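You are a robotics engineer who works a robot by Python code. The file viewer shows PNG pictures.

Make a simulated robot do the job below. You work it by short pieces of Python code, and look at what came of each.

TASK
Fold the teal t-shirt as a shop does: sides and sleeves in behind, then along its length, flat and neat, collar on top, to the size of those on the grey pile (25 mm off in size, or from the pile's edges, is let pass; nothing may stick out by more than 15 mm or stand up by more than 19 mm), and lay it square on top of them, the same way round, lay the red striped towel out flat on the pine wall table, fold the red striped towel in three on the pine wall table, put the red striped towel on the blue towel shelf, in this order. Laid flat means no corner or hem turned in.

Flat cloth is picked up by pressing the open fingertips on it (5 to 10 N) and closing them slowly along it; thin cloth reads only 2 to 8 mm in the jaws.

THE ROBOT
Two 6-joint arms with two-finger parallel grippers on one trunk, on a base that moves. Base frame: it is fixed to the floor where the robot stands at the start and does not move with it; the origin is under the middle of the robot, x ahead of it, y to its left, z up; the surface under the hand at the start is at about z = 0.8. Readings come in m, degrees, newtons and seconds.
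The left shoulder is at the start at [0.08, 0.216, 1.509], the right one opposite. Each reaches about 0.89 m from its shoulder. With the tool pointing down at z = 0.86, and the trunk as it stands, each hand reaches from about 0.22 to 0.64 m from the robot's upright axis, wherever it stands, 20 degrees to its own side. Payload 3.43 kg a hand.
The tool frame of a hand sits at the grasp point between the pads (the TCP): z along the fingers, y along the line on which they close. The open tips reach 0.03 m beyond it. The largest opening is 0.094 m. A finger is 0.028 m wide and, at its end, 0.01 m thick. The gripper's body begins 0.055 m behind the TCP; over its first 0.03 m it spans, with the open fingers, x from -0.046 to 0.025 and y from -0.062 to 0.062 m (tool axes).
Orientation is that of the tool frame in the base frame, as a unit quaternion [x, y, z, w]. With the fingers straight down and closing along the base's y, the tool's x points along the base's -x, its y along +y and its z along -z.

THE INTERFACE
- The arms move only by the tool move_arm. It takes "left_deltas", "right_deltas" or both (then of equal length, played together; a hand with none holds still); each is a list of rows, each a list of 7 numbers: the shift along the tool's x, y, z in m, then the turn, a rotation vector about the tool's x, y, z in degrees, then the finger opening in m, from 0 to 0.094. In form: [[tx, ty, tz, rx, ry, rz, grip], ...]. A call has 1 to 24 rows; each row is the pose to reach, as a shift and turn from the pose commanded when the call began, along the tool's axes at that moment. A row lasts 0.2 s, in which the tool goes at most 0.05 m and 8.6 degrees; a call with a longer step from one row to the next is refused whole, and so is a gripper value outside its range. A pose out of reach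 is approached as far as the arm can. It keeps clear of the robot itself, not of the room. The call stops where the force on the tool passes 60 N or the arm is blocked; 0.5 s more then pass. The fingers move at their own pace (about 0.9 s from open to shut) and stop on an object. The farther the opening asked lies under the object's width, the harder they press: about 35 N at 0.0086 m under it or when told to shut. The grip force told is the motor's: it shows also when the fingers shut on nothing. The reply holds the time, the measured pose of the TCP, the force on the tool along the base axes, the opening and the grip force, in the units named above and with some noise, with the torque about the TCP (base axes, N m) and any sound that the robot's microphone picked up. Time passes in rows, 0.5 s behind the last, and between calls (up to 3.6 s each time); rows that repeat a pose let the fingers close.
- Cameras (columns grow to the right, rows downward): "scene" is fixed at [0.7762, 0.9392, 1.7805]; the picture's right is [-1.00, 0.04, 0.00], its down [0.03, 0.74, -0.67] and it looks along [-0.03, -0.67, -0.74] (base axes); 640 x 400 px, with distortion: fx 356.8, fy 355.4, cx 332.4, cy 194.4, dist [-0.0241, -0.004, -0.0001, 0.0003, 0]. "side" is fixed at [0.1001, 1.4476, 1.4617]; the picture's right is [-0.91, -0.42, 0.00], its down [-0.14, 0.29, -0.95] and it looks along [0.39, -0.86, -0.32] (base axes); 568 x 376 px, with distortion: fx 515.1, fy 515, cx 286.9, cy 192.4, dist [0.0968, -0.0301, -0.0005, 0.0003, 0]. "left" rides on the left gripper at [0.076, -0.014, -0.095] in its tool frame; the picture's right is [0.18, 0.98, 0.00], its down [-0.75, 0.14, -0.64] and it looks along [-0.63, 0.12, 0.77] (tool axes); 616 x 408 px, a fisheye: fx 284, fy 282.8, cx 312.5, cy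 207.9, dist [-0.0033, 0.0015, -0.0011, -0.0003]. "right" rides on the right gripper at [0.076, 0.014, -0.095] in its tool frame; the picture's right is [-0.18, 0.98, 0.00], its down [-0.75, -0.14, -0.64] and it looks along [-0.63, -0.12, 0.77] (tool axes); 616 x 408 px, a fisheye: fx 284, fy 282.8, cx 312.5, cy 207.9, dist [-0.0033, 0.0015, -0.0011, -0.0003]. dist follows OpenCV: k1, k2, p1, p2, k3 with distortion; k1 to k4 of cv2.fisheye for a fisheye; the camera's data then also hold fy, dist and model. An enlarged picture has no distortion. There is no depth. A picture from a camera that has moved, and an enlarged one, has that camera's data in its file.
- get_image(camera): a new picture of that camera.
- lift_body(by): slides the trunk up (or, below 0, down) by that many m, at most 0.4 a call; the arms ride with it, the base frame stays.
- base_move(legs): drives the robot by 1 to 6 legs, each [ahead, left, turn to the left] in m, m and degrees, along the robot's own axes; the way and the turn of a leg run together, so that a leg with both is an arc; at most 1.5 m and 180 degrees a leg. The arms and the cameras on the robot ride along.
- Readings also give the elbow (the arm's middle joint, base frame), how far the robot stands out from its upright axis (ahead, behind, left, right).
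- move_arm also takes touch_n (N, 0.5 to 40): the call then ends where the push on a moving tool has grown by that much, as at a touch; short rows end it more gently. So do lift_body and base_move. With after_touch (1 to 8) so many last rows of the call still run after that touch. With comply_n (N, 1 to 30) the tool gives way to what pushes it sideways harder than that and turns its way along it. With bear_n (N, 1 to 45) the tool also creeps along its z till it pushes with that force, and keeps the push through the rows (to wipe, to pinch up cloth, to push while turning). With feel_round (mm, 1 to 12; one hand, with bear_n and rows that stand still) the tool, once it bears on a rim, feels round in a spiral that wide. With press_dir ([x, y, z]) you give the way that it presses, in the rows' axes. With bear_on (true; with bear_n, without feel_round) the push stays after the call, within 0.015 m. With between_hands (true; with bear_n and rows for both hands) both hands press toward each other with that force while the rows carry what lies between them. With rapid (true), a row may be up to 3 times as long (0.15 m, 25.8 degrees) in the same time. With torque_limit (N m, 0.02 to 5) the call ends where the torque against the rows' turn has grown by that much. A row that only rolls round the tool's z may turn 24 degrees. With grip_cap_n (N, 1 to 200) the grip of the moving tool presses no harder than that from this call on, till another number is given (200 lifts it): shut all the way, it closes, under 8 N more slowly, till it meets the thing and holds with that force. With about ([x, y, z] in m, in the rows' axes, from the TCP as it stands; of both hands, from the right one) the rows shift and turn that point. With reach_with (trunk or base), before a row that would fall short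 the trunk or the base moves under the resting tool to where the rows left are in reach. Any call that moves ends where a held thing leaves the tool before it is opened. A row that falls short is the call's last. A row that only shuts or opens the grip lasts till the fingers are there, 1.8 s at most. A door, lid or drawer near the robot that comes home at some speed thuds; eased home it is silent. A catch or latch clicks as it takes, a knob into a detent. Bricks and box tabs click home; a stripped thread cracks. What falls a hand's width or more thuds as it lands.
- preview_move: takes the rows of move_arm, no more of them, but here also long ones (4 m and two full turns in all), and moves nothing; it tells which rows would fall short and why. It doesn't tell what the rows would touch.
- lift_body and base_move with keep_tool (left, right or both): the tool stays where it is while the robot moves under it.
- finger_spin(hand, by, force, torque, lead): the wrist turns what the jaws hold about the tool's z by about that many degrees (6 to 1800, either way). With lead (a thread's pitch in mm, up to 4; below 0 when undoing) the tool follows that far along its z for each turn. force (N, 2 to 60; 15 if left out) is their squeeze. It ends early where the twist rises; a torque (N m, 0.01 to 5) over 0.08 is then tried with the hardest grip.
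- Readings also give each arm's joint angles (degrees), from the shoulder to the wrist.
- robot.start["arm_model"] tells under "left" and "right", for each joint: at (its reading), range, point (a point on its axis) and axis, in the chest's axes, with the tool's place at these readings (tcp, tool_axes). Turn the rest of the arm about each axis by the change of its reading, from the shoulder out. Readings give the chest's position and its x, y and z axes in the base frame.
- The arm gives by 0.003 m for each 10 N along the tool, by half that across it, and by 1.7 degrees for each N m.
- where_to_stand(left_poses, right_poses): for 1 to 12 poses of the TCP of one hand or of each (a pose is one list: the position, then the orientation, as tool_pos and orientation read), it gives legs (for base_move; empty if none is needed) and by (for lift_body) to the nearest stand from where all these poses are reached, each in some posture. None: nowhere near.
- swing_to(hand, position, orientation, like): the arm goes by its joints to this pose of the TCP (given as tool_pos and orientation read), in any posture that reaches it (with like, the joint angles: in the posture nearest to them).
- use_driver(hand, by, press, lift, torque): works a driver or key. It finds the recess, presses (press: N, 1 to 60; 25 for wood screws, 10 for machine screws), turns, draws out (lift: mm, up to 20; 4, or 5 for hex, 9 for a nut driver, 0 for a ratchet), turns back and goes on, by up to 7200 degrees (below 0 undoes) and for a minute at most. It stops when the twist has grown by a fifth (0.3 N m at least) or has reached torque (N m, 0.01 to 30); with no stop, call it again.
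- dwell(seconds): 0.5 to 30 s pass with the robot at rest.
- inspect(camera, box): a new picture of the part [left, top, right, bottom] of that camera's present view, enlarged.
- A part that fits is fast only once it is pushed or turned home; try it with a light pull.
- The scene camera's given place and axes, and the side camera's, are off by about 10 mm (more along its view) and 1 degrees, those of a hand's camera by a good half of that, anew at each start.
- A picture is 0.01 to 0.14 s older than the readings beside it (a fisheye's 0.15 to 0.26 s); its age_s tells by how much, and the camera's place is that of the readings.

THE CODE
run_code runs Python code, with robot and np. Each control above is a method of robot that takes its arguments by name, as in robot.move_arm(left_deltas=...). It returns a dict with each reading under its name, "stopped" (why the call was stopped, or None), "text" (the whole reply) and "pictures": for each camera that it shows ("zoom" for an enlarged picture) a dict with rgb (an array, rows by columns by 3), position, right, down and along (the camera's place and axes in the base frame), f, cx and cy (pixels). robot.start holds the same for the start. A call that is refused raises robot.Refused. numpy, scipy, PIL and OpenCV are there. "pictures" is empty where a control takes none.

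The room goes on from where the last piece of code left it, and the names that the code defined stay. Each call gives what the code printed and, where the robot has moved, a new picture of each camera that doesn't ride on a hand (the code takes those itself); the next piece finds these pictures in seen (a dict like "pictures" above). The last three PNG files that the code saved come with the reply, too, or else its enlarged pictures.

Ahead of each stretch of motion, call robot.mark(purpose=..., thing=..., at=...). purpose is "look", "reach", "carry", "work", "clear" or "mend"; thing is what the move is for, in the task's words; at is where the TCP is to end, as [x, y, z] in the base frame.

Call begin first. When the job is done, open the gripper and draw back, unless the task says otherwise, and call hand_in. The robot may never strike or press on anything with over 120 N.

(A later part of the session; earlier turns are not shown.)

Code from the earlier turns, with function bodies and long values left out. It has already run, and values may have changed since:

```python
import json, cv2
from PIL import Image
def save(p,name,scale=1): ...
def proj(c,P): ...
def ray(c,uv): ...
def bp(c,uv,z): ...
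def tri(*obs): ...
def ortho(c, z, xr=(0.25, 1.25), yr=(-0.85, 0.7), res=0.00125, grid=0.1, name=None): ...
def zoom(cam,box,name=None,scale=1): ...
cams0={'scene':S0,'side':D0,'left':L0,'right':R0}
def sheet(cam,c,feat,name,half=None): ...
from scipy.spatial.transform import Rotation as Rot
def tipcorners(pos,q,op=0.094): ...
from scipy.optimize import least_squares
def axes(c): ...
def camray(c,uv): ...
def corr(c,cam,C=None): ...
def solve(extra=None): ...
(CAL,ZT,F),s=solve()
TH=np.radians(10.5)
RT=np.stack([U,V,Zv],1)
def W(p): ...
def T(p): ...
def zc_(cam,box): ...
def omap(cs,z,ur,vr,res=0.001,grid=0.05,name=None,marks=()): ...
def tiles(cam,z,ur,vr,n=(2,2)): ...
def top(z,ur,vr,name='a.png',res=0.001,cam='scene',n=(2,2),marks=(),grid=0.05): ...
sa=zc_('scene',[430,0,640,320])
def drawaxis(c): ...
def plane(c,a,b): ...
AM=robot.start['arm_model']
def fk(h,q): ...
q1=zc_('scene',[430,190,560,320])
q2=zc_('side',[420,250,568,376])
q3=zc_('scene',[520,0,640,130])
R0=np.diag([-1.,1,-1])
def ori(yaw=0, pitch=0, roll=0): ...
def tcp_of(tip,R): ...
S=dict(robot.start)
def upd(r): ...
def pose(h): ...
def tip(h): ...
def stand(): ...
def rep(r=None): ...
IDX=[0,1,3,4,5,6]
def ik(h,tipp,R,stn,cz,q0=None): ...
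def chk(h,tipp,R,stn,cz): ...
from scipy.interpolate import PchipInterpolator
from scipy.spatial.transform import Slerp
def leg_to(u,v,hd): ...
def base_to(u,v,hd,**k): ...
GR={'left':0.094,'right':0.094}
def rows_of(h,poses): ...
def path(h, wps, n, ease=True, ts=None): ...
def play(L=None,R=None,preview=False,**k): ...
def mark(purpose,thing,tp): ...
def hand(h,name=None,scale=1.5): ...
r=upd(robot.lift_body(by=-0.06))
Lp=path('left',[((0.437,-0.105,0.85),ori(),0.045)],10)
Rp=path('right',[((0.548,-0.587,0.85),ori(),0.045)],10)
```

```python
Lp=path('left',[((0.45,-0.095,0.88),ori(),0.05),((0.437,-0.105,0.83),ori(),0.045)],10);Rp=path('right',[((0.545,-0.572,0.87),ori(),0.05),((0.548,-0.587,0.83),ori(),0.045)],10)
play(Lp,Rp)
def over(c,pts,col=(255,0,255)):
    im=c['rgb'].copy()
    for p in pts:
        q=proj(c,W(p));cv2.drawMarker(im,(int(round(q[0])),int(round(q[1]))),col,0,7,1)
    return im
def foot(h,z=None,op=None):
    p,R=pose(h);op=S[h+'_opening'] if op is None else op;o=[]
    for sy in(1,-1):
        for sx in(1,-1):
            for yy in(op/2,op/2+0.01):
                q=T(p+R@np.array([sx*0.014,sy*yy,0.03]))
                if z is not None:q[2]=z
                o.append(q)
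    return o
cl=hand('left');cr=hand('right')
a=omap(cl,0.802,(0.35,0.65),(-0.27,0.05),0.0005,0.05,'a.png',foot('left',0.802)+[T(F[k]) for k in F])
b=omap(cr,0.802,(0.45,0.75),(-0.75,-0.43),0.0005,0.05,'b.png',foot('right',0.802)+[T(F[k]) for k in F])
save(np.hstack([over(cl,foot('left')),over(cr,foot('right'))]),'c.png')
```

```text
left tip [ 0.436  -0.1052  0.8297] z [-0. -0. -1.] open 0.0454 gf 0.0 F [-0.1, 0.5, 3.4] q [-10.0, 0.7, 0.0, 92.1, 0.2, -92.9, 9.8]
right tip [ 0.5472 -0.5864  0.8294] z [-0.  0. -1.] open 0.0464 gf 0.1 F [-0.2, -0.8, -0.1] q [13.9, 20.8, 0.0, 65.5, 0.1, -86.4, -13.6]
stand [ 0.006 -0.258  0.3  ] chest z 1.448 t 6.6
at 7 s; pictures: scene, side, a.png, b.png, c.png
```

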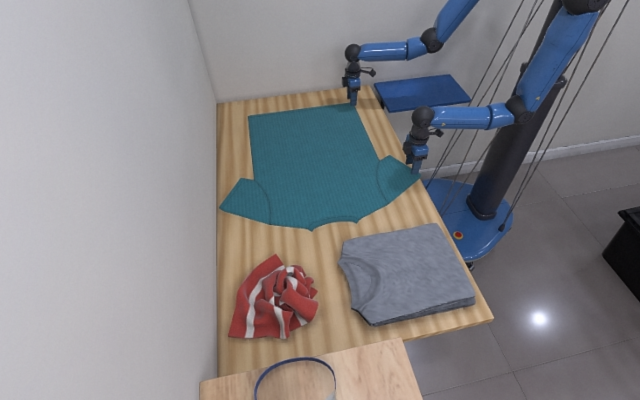

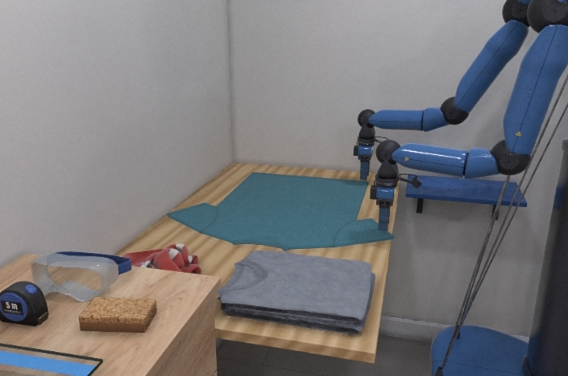

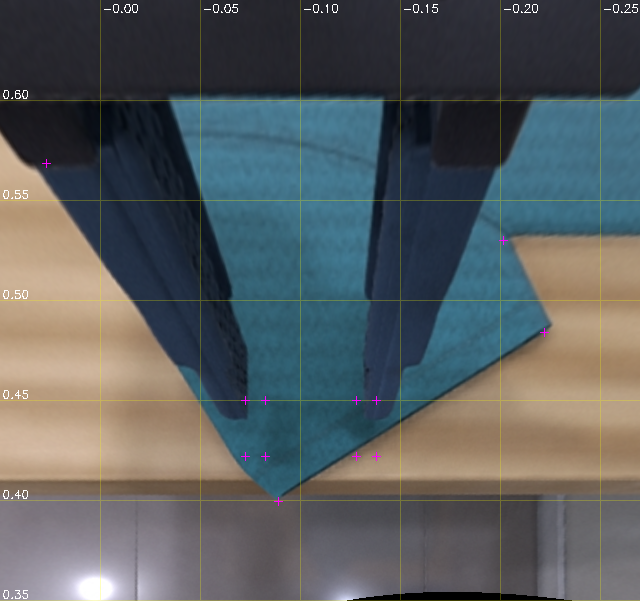

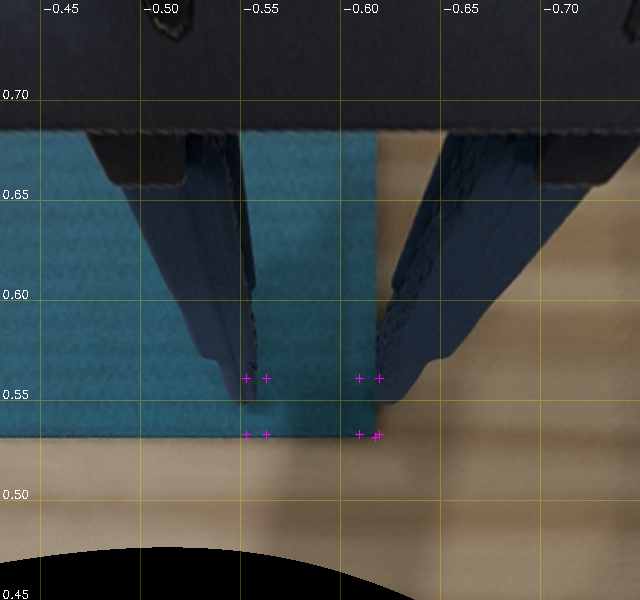

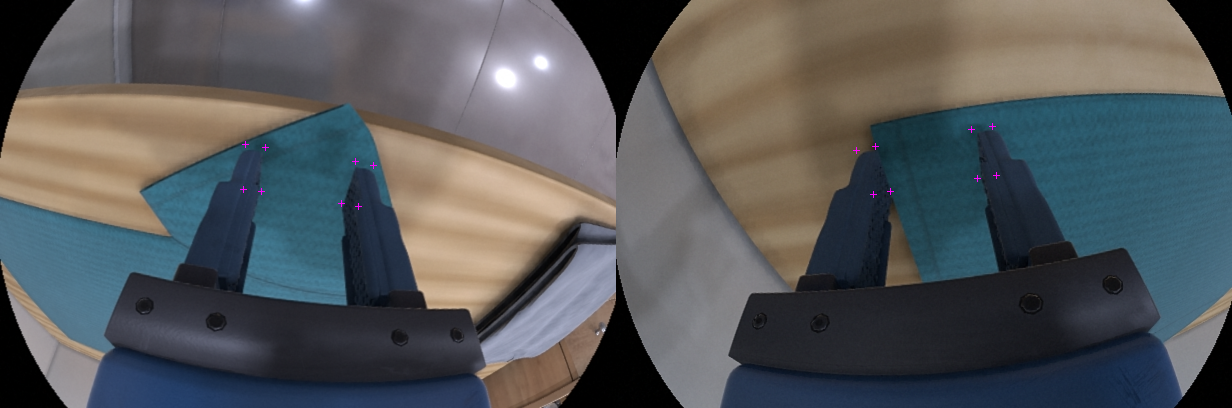

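```python
mark('reach','teal t-shirt',(0.438,-0.103,0.80))
play(path('left',[((0.438,-0.103,0.808),ori(),0.045)],3),path('right',[((0.547,-0.584,0.808),ori(),0.045)],3))
def pinch_rows(h,shift=(0,0,0),still=5,n=8,hold=2):
    p=tip(h);R=pose(h)[1];g=GR[h];o=[(p,R,g)]*still
    for i in range(1,n+1): o.append((p+np.array(shift)*i/n,R,g*(1-i/n)))
    return o+[o[-1]]*hold
r=play(pinch_rows('left',(0,0,0)),pinch_rows('right',(0,0.016,0)),bear_n=7)
print(r['text'])
cl=hand('left');cr=hand('right');save(np.hstack([cl['rgb'],cr['rgb']]),'c.png')
def look(cam,tp,name=None,k=6,scale=1.5):
    c=corr(cams0[cam],cam);uv=proj(c,W(tp));H,Wd=c['rgb'].shape[:2];hw=Wd/k/2;hh=H/k/2
    x0=np.clip(uv[0]-hw,0,Wd-2*hw);y0=np.clip(uv[1]-hh,0,H-2*hh)
    z=zc_(cam,[x0,y0,x0+2*hw,y0+2*hh])
    if name: save(z,name,scale)
    return z
def grid4(ims,name):
    h=max(i.shape[0] for i in ims);w=max(i.shape[1] for i in ims);ts=[]
    for i in ims:
        t=np.zeros((h,w,3),np.uint8);t[:i.shape[0],:i.shape[1]]=i;ts.append(t)
    if len(ts)%2: ts.append(np.zeros((h,w,3),np.uint8))
    Image.fromarray(np.vstack([np.hstack(ts[i:i+2]) for i in range(0,len(ts),2)])).save(name)
def both(name='a.png',k=6):
    grid4([look(c,tip(h),k=k)['rgb'] for c in('scene','side') for h in('left','right')],name)
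both()
```

```text
left tip [ 0.4384 -0.1036  0.8092] z [ 0.01  0.   -1.  ] open 0.0454 gf 0.0 F [-0.1, 0.3, 3.1] q [-10.0, 1.1, 0.0, 88.0, -0.3, -88.7, 9.8]
right tip [ 0.5471 -0.584   0.8086] z [ 0.01 -0.   -1.  ] open 0.0464 gf 0.1 F [0.8, 0.5, 1.5] q [13.6, 21.2, 0.0, 61.0, 0.1, -81.9, -13.3]
stand [ 0.006 -0.258  0.3  ] chest z 1.448 t 7.7
left tip [ 0.4388 -0.1039  0.803 ] z [ 0.01 -0.   -1.  ] open 0.004 gf 35.4 F [1.2, 0.7, 7.4] q [-9.9, 1.3, 0.0, 86.5, -0.1, -87.3, 9.7]
right tip [ 0.5481 -0.5693  0.8025] z [ 0.01 -0.01 -1.  ] open 0.0038 gf 34.4 F [0.8, -2.1, 7.1] q [11.6, 21.1, 0.0, 59.9, -0.4, -80.6, -11.3]
stand [ 0.006 -0.258  0.3  ] chest z 1.4481 t 10.8
clock: 10.8
left_tool_pos: [0.4501, -0.0222, 0.833]
left_orientation: [-0.092, 0.996, 0.0, 0.005]
left_force: [1.2, 0.7, 7.4]
left_mean force: [0.95, 0.52, 6.93]
left_torque: [-0.15, -0.07, -0.11]
left_opening: 0.004
left_finger_force: 35.4
left_joint angles: [-9.9, 1.3, 0.0, 86.5, -0.1, -87.3, 9.7]
left_elbow: [0.133, -0.027, 1.087]
right_tool_pos: [0.6424, -0.4597, 0.8325]
right_orientation: [-0.092, 0.996, -0.003, 0.004]
right_force: [0.8, -2.1, 7.1]
right_mean force: [0.97, -2.1, 6.85]
right_torque: [0.11, -0.16, -0.02]
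right_opening: 0.0038
right_finger_force: 34.4
right_joint angles: [11.6, 21.1, 0.0, 59.9, -0.4, -80.6, -11.3]
right_elbow: [0.334, -0.454, 1.124]
left joints allow a turn about the tool's z of: [180.0, -160.0]
right joints allow a turn about the tool's z of: [180.0, -160.0]
trunk travel left (down, up): [-0.78, 0.06]
robot x, y, heading: [0.0528, -0.2527, 10.8]
stands out: [0.59, 0.36, 0.36, 0.37]
chest position: [0.0486, -0.2551, 1.4481]
chest axes: [[0.9823, 0.1874, 0.0007], [-0.1874, 0.9823, 0.0001], [-0.0007, -0.0002, 1.0]]
at 11 s; pictures: scene, side, c.png, a.png
```

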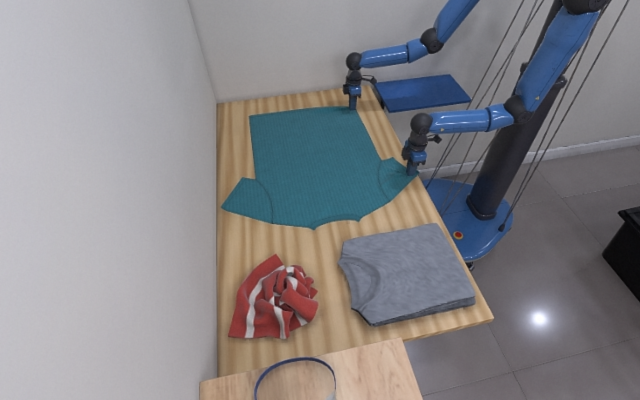

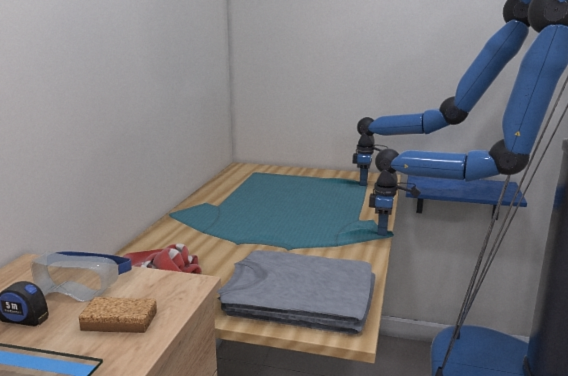

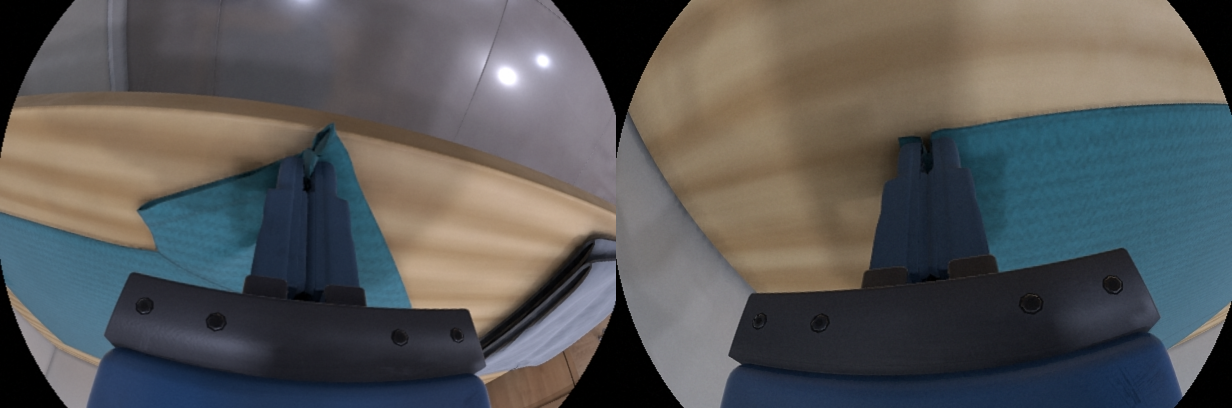

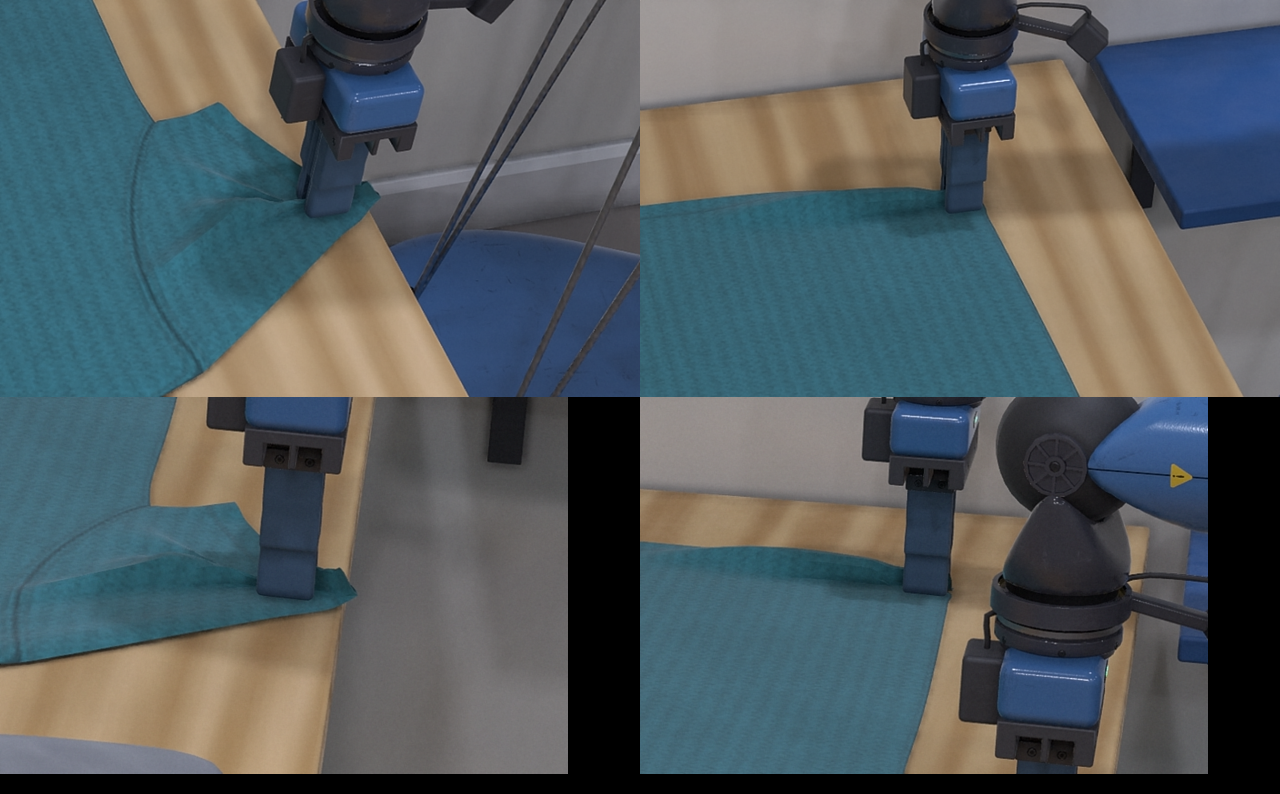

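```python
m=top(0.802,(0.35,1.2),(-0.8,0.2),'b.png',n=(2,2))
mark('work','teal t-shirt',(0.25,-0.104,0.82))
play(path('left',[((0.425,-0.104,0.815),ori(),0),((0.35,-0.104,0.818),ori(),0)],7),path('right',[((0.535,-0.569,0.815),ori(),0),((0.459,-0.569,0.818),ori(),0)],7))
m=top(0.802,(0.35,1.2),(-0.8,0.2),'a.png',n=(2,2))
```

```text
left tip [ 0.3497 -0.1039  0.8167] z [-0.01  0.   -1.  ] open 0.004 gf 34.9 F [2.1, 0.0, 0.8] q [-13.0, -12.3, 0.0, 102.8, 0.0, -90.8, 12.9]
right tip [ 0.4583 -0.5677  0.815 ] z [ 0.  0. -1.] open 0.0038 gf 34.9 F [0.6, 0.2, 0.2] q [14.3, 5.1, 0.0, 84.3, 0.1, -89.4, -14.1]
stand [ 0.006 -0.258  0.3  ] chest z 1.448 t 12.7
at 13 s; pictures: scene, side, b.png, a.png
```

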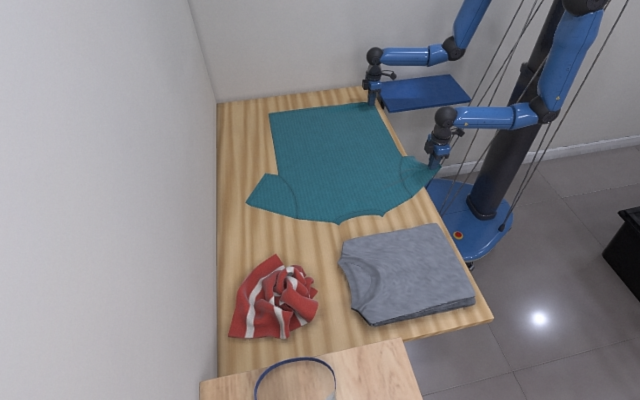

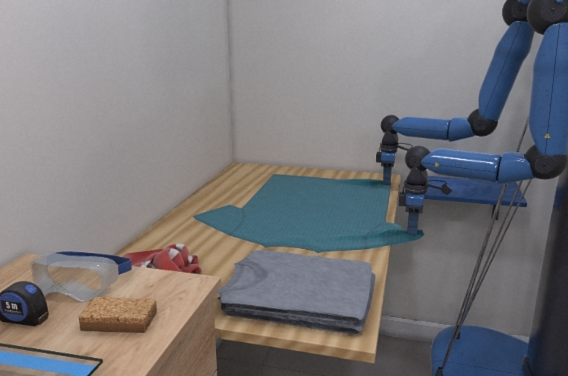

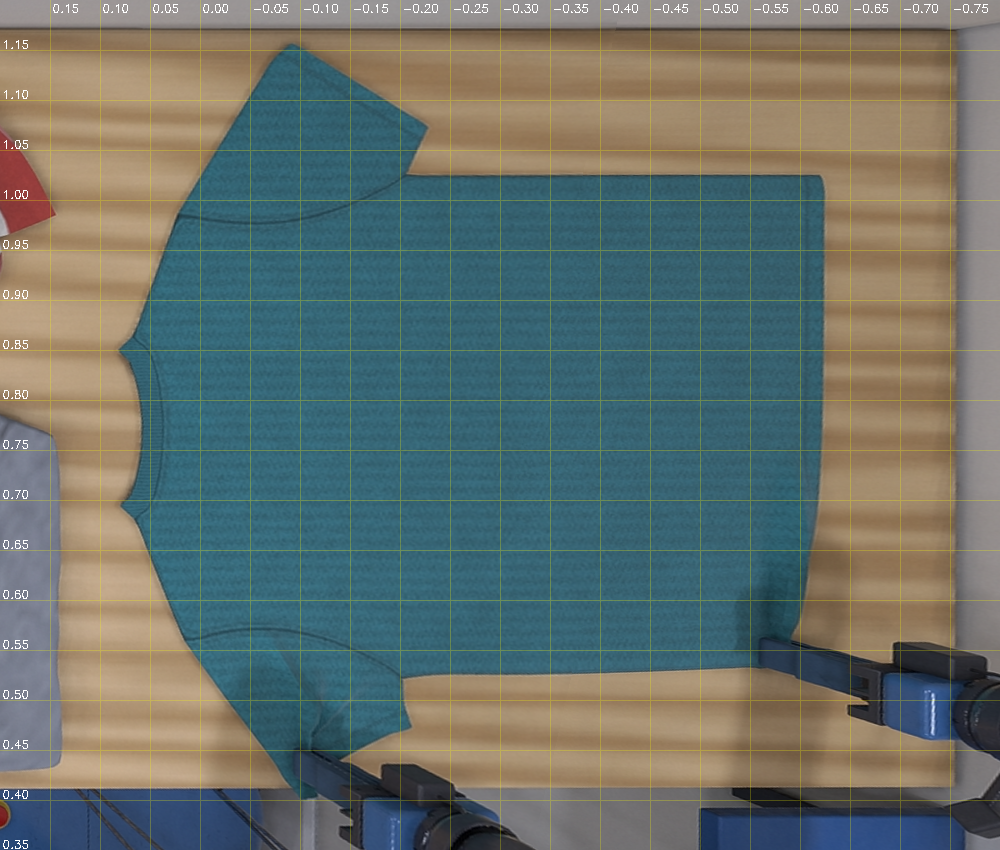

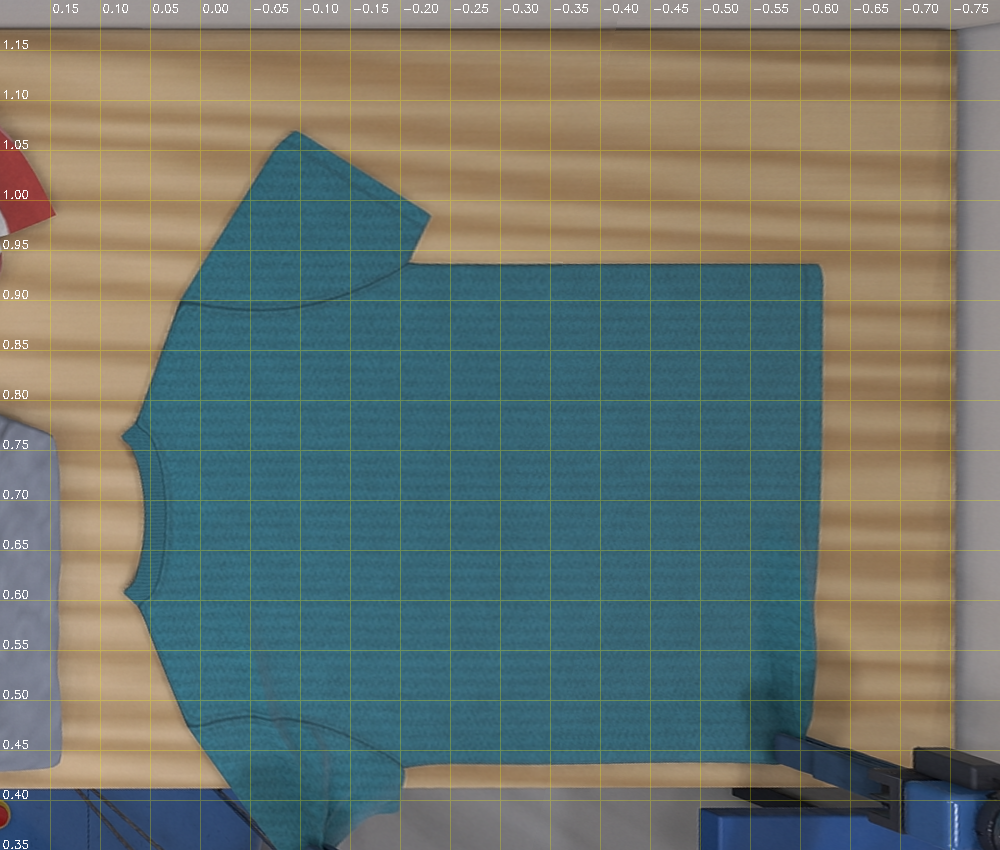

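```python
play(path('left',[((0.255,-0.104,0.818),ori(),0)],6),path('right',[((0.364,-0.568,0.818),ori(),0)],6))
m=top(0.802,(0.3,1.1),(-0.8,0.2),'b.png',n=(2,2))
ts=[0.25,0.52,0.76,1]
Lw=[((0.31,-0.104,0.90),ori(0,-3),0),((0.39,-0.104,0.958),ori(0,-3),0),((0.47,-0.104,0.968),ori(0,-5),0),((0.545,-0.104,0.935),ori(0,-10),0)]
Rw=[((0.388,-0.568,0.848),ori(0,-5),0),((0.425,-0.568,0.868),ori(0,-10),0),((0.458,-0.568,0.873),ori(0,-15),0),((0.487,-0.568,0.862),ori(0,-18),0)]
Lp=path('left',Lw,16,ts=ts);Rp=path('right',Rw,16,ts=ts)
play(Lp,Rp,preview=True)
for stn in ((0.205,-0.265,-8),):
    for cz in (1.448,1.5):
        chk('left',*Lw[-1][:2],stn,cz);chk('right',*Rw[-1][:2],stn,cz)
        chk('left',(0.625,-0.104,0.825),ori(0,-35),stn,cz);chk('right',(0.517,-0.568,0.825),ori(0,-35),stn,cz)
```

```text
left tip [ 0.255  -0.1037  0.8183] z [-0.01  0.   -1.  ] open 0.004 gf 35.0 F [0.4, 0.9, 1.5] q [-19.4, -26.7, 0.0, 113.6, 0.0, -87.3, 19.3]
right tip [ 0.3644 -0.5679  0.818 ] z [ 0.  0. -1.] open 0.0038 gf 34.1 F [0.3, 0.5, 1.2] q [18.7, -9.3, 0.0, 100.4, 0.1, -91.1, -18.6]
stand [ 0.006 -0.258  0.3  ] chest z 1.448 t 14.6
left hand would fall short: row 7, 8, 9, 10, 11, 12, 13, 14, 15 (row 7: joint 5 at its end (1 is at the shoulder); short by 0.007 m and 0.0 degrees; another posture of the arm reaches the last pose; with reach_with the robot looks for a place from which the rows are in reach)
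left [ 0.545 -0.104  0.935] err 18.1 [  -1  -14  124    2 -115    9] elbow [ 0.26 -0.05  1.09]
right [ 0.487 -0.568  0.862] err 0.0 [   6   -6  103   -5 -114  -16] elbow [ 0.25 -0.49  1.08]
left [ 0.625 -0.104  0.825] err 0.0 [   3   17   62    3 -114    6] elbow [ 0.46 -0.08  1.11]
right [ 0.517 -0.568  0.825] err 6.6 [   3    9   72   -7 -115  -12] elbow [ 0.35 -0.51  1.1 ]
left [ 0.545 -0.104  0.935] err 0.0 [  -1  -13  114    2 -112    9] elbow [ 0.27 -0.06  1.14]
right [ 0.487 -0.568  0.862] err 0.0 [   6   -6   93   -5 -105  -15] elbow [ 0.25 -0.49  1.14]
left [ 0.625 -0.104  0.825] err 0.0 [   3   22   44    3 -101    5] elbow [ 0.49 -0.08  1.18]
right [ 0.517 -0.568  0.825] err 0.0 [   3   13   58   -7 -106  -11] elbow [ 0.37 -0.51  1.16]
at 15 s; pictures: scene, side, b.png
```

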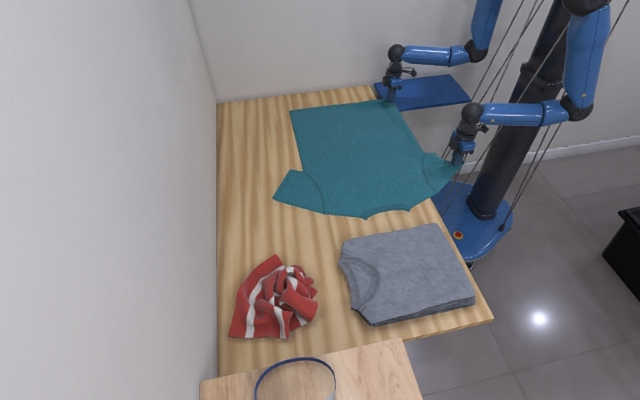

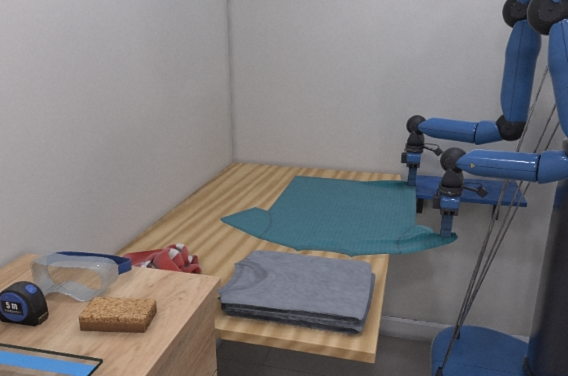

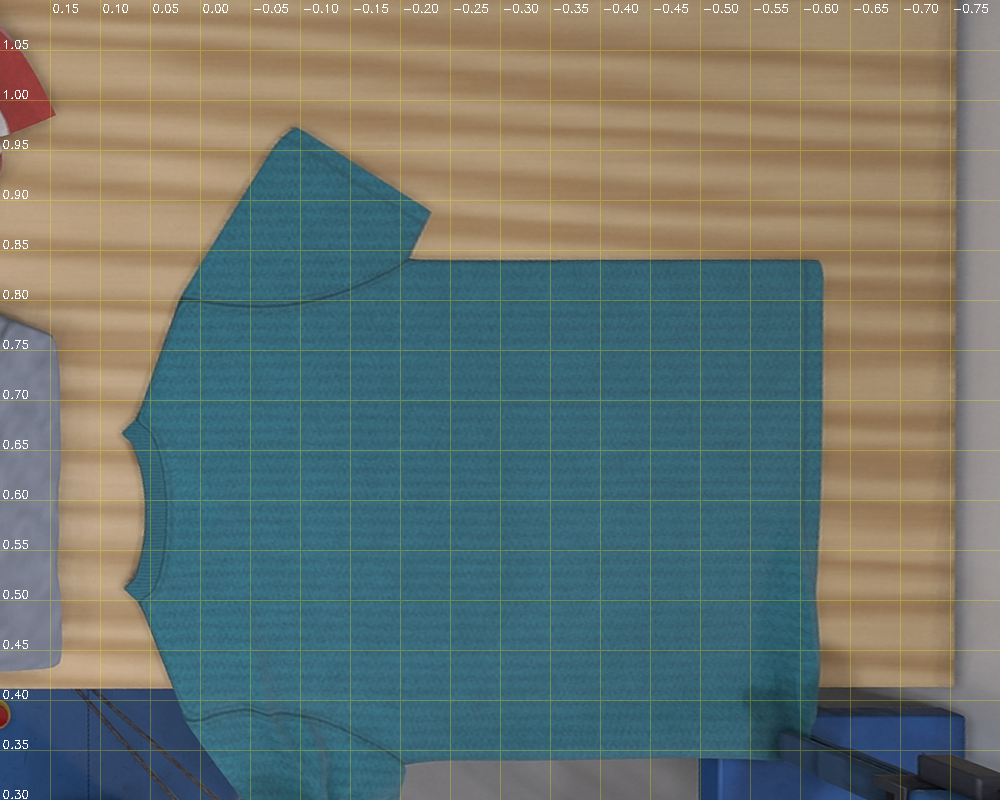

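```python
ts=[0.22,0.47,0.70,1]
Lw=[((0.31,-0.104,0.90),ori(0,0),0),((0.39,-0.104,0.957),ori(0,3),0),((0.47,-0.104,0.965),ori(0,2),0),((0.572,-0.104,0.90),ori(0,-8),0)]
Rw=[((0.388,-0.568,0.848),ori(0,-4),0),((0.423,-0.568,0.868),ori(0,-9),0),((0.455,-0.568,0.872),ori(0,-14),0),((0.492,-0.568,0.853),ori(0,-18),0)]
Lp=path('left',Lw,18,ts=ts);Rp=path('right',Rw,18,ts=ts)
r=play(Lp,Rp,preview=True)
chk('left',*Lw[-1][:2],(0.205,-0.265,-8),1.448);chk('right',*Rw[-1][:2],(0.205,-0.265,-8),1.448)
if 'every row' in r['text']:
    mark('work','teal t-shirt',(0.62,-0.104,0.825))
    play(Lp,Rp);both(k=4);m=top(0.805,(0.3,1.1),(-0.8,0.2),'b.png',n=(2,2))
```

```text
every row is in reach
left [ 0.572 -0.104  0.9  ] err 0.0 [   0   -9  115    1 -113    9] elbow [ 0.29 -0.06  1.08]
right [ 0.492 -0.568  0.853] err 0.0 [   6   -6  101   -5 -113  -15] elbow [ 0.25 -0.49  1.08]
left tip [ 0.5714 -0.1046  0.9014] z [-0.13 -0.   -0.99] open 0.004 gf 35.0 F [-2.0, -0.1, 2.1] q [-7.0, 28.3, 0.0, 66.3, 0.9, -101.9, 6.7]
right tip [ 0.492  -0.5687  0.8525] z [-0.31  0.01 -0.95] open 0.0038 gf 34.1 F [-1.7, 1.0, 1.0] q [11.5, 22.7, 0.0, 64.6, -3.4, -104.9, -11.4]
stand [ 0.006 -0.258  0.3  ] chest z 1.448 t 19.8
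at 22 s; pictures: scene, side, a.png, b.png
```

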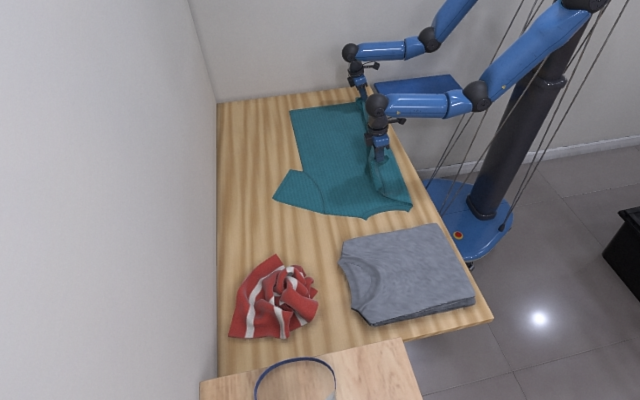

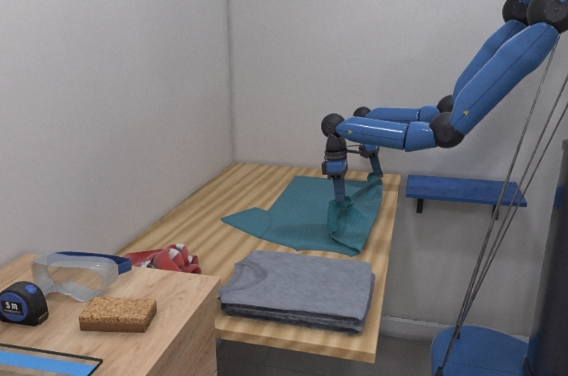

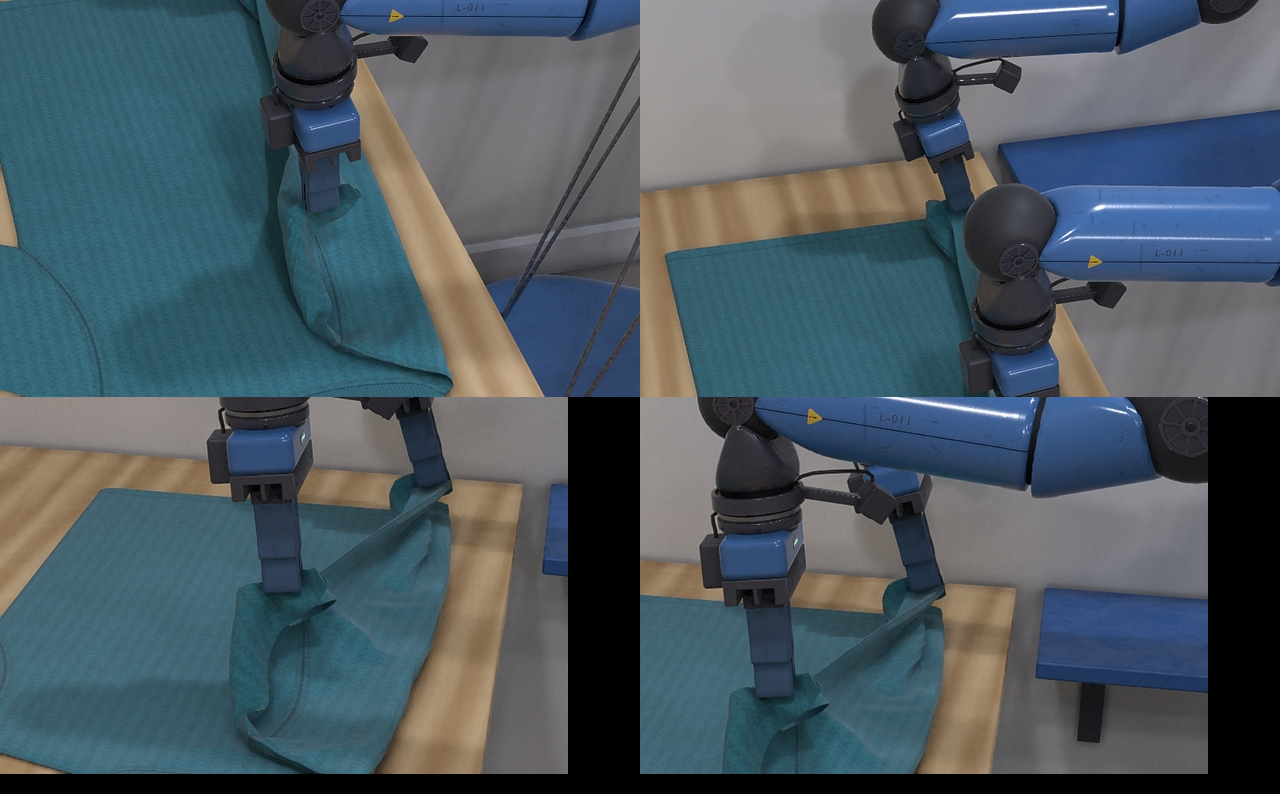

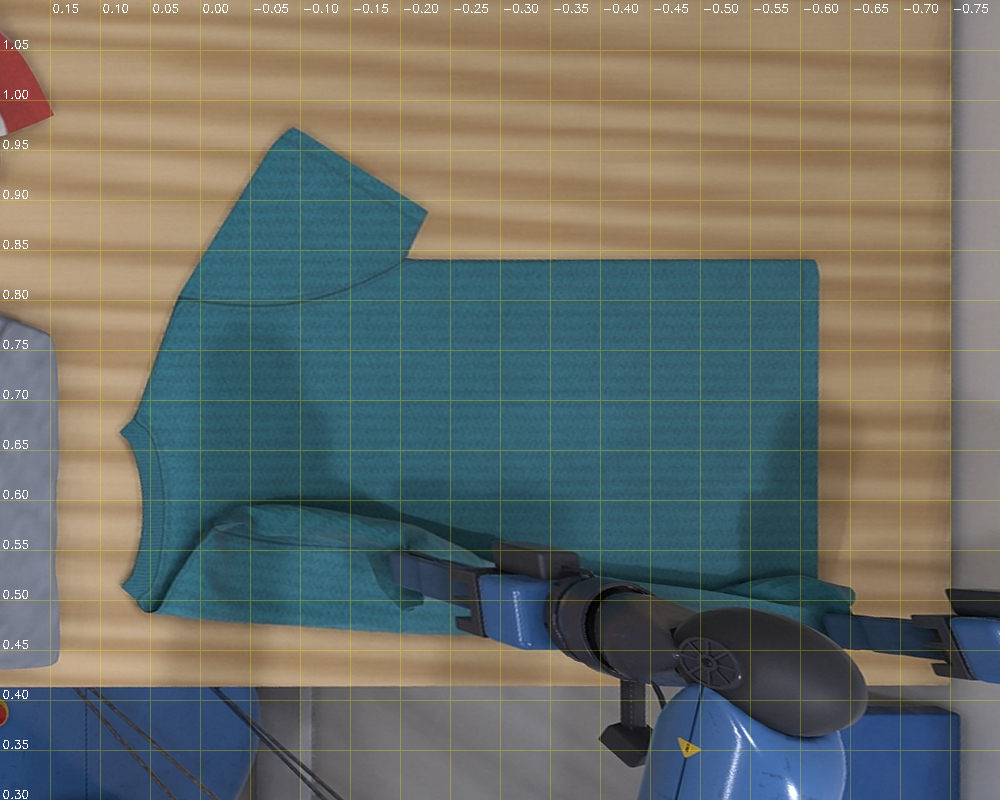

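```python
look('side',(0.53,-0.15,0.84),'a.png',k=4,scale=2)
look('scene',(0.53,-0.08,0.84),'b.png',k=5,scale=1.8)
cl=hand('left');cr=hand('right');save(np.hstack([cl['rgb'],cr['rgb']]),'c.png')
```

```text
at 22 s; pictures: a.png, b.png, c.png
```

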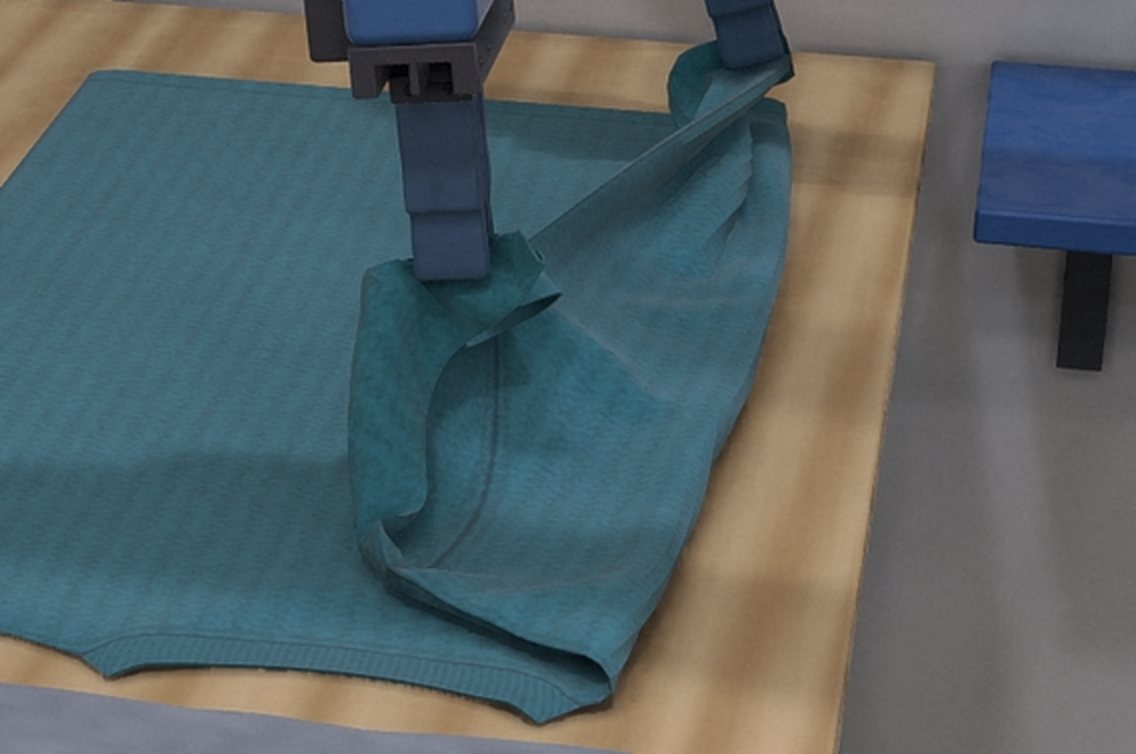

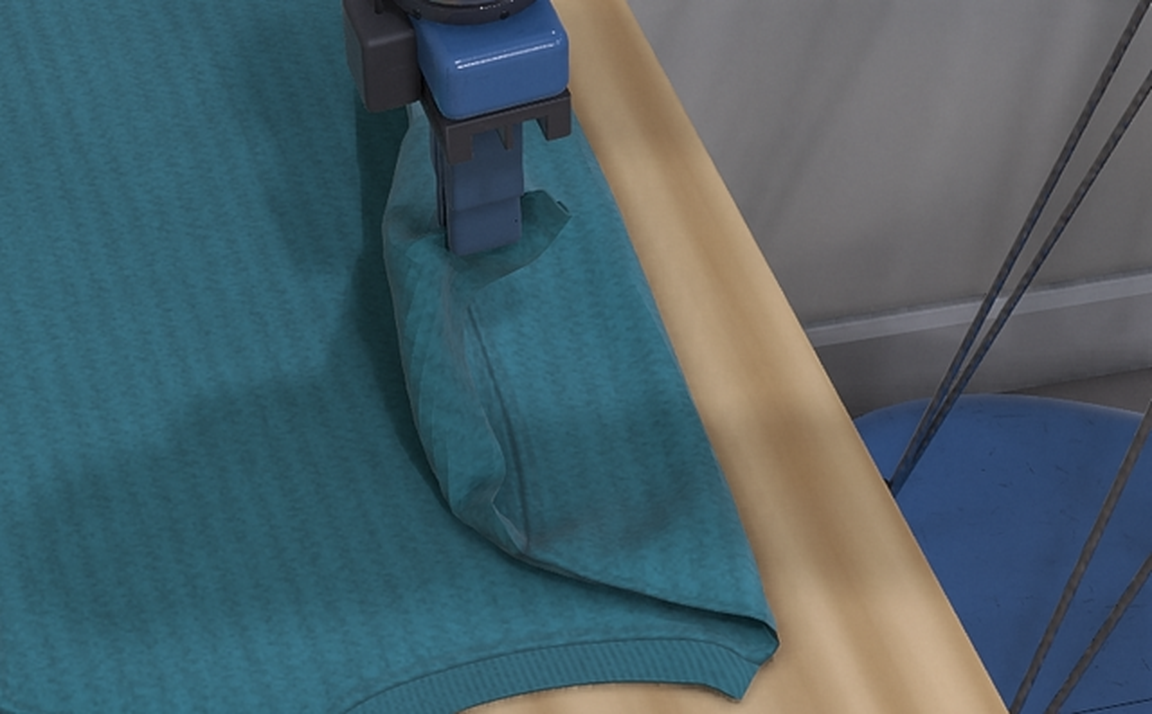

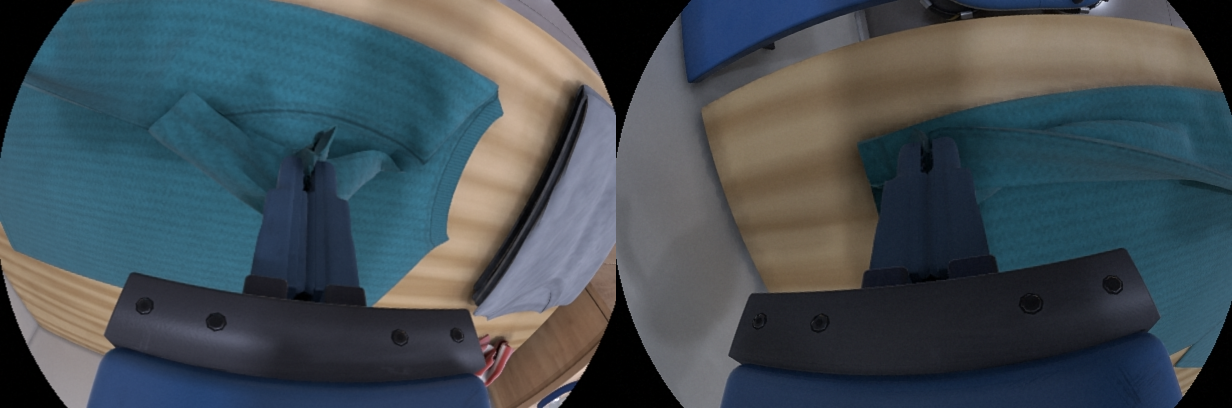

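```python
a=omap(cl,0.808,(0.38,0.75),(-0.45,0.15),0.0006,0.05,'a.png')
b=omap(cr,0.808,(0.38,0.75),(-0.72,-0.12),0.0006,0.05,'b.png')
top(0.808,(0.38,0.75),(-0.72,0.15),'c.png',cam='side',n=(1,2),res=0.0008);
```

```text
at 22 s; pictures: a.png, b.png, c.png
```

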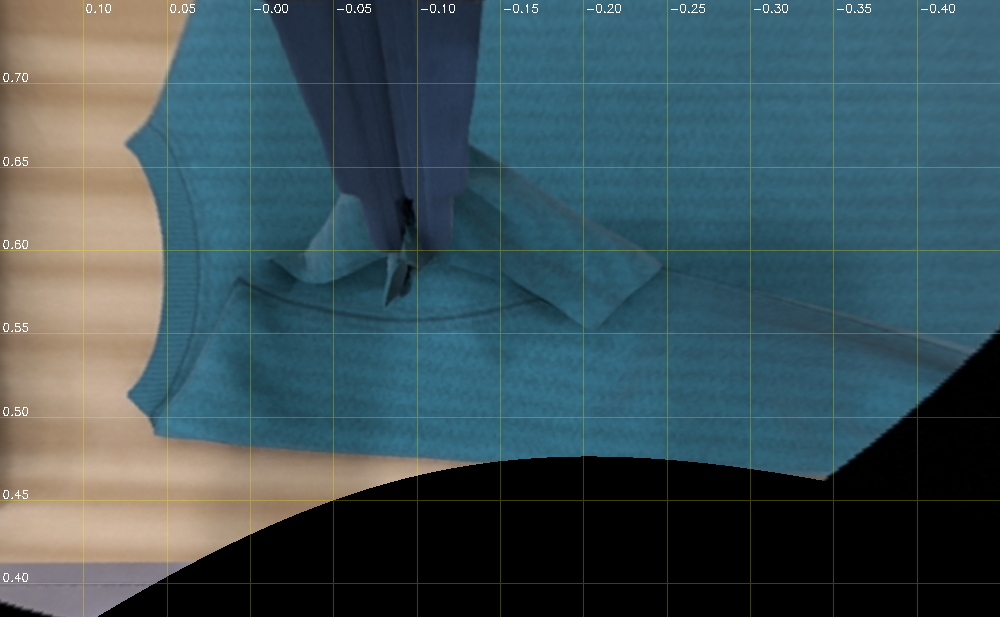

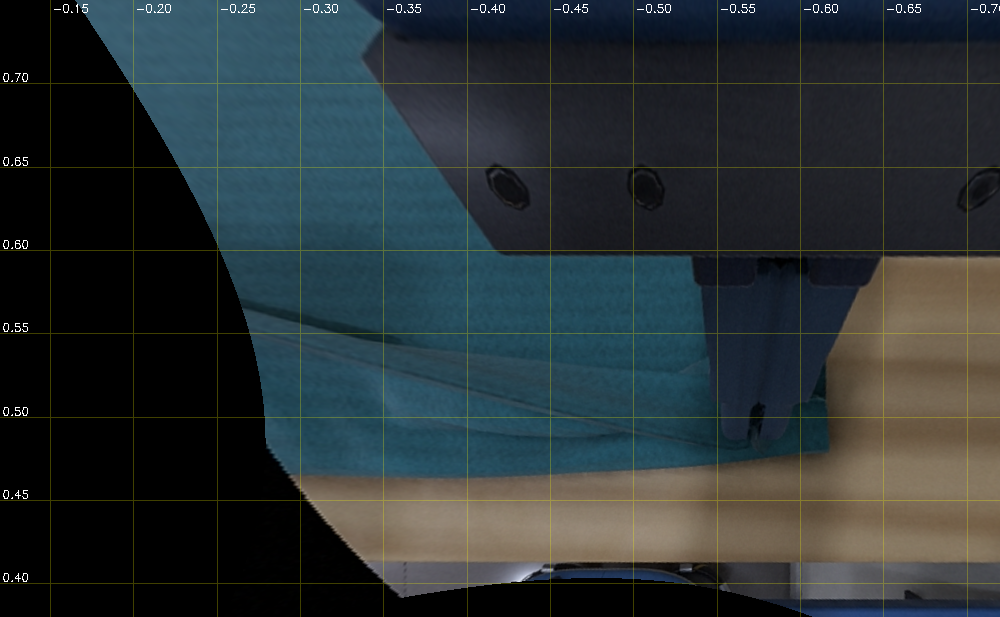

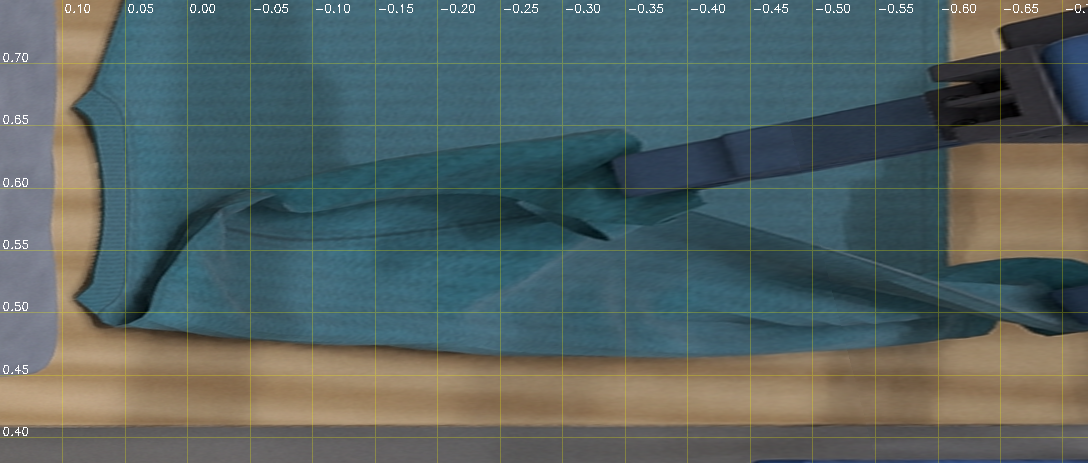

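```python
mark('mend','teal t-shirt',(0.35,-0.104,0.94))
ts=[0.3,0.65,1]
Lp=path('left',[((0.51,-0.104,0.945),ori(0,0),0),((0.42,-0.104,0.962),ori(0,3),0),((0.345,-0.104,0.935),ori(0,0),0)],11,ts=ts)
Rp=path('right',[((0.465,-0.568,0.866),ori(0,-17),0),((0.43,-0.568,0.866),ori(0,-15),0),((0.397,-0.568,0.848),ori(0,-12),0)],11,ts=ts)
play(Lp,Rp)
look('side',(0.5,-0.15,0.84),'a.png',k=3.5,scale=2);m=top(0.805,(0.3,1.1),(-0.8,0.2),'b.png',n=(2,2))
```

```text
left tip [ 0.3444 -0.1044  0.936 ] z [ 0.  0. -1.] open 0.0038 gf 34.6 F [1.9, -0.1, 2.4] q [-13.5, -11.7, 0.0, 123.8, -0.2, -112.2, 13.2]
right tip [ 0.3961 -0.568   0.8485] z [-0.21 -0.01 -0.98] open 0.0038 gf 34.7 F [0.5, 1.0, 0.7] q [14.4, 2.9, 0.0, 92.0, -3.6, -106.7, -14.7]
stand [ 0.006 -0.258  0.3  ] chest z 1.448 t 24.8
at 25 s; pictures: scene, side, a.png, b.png
```

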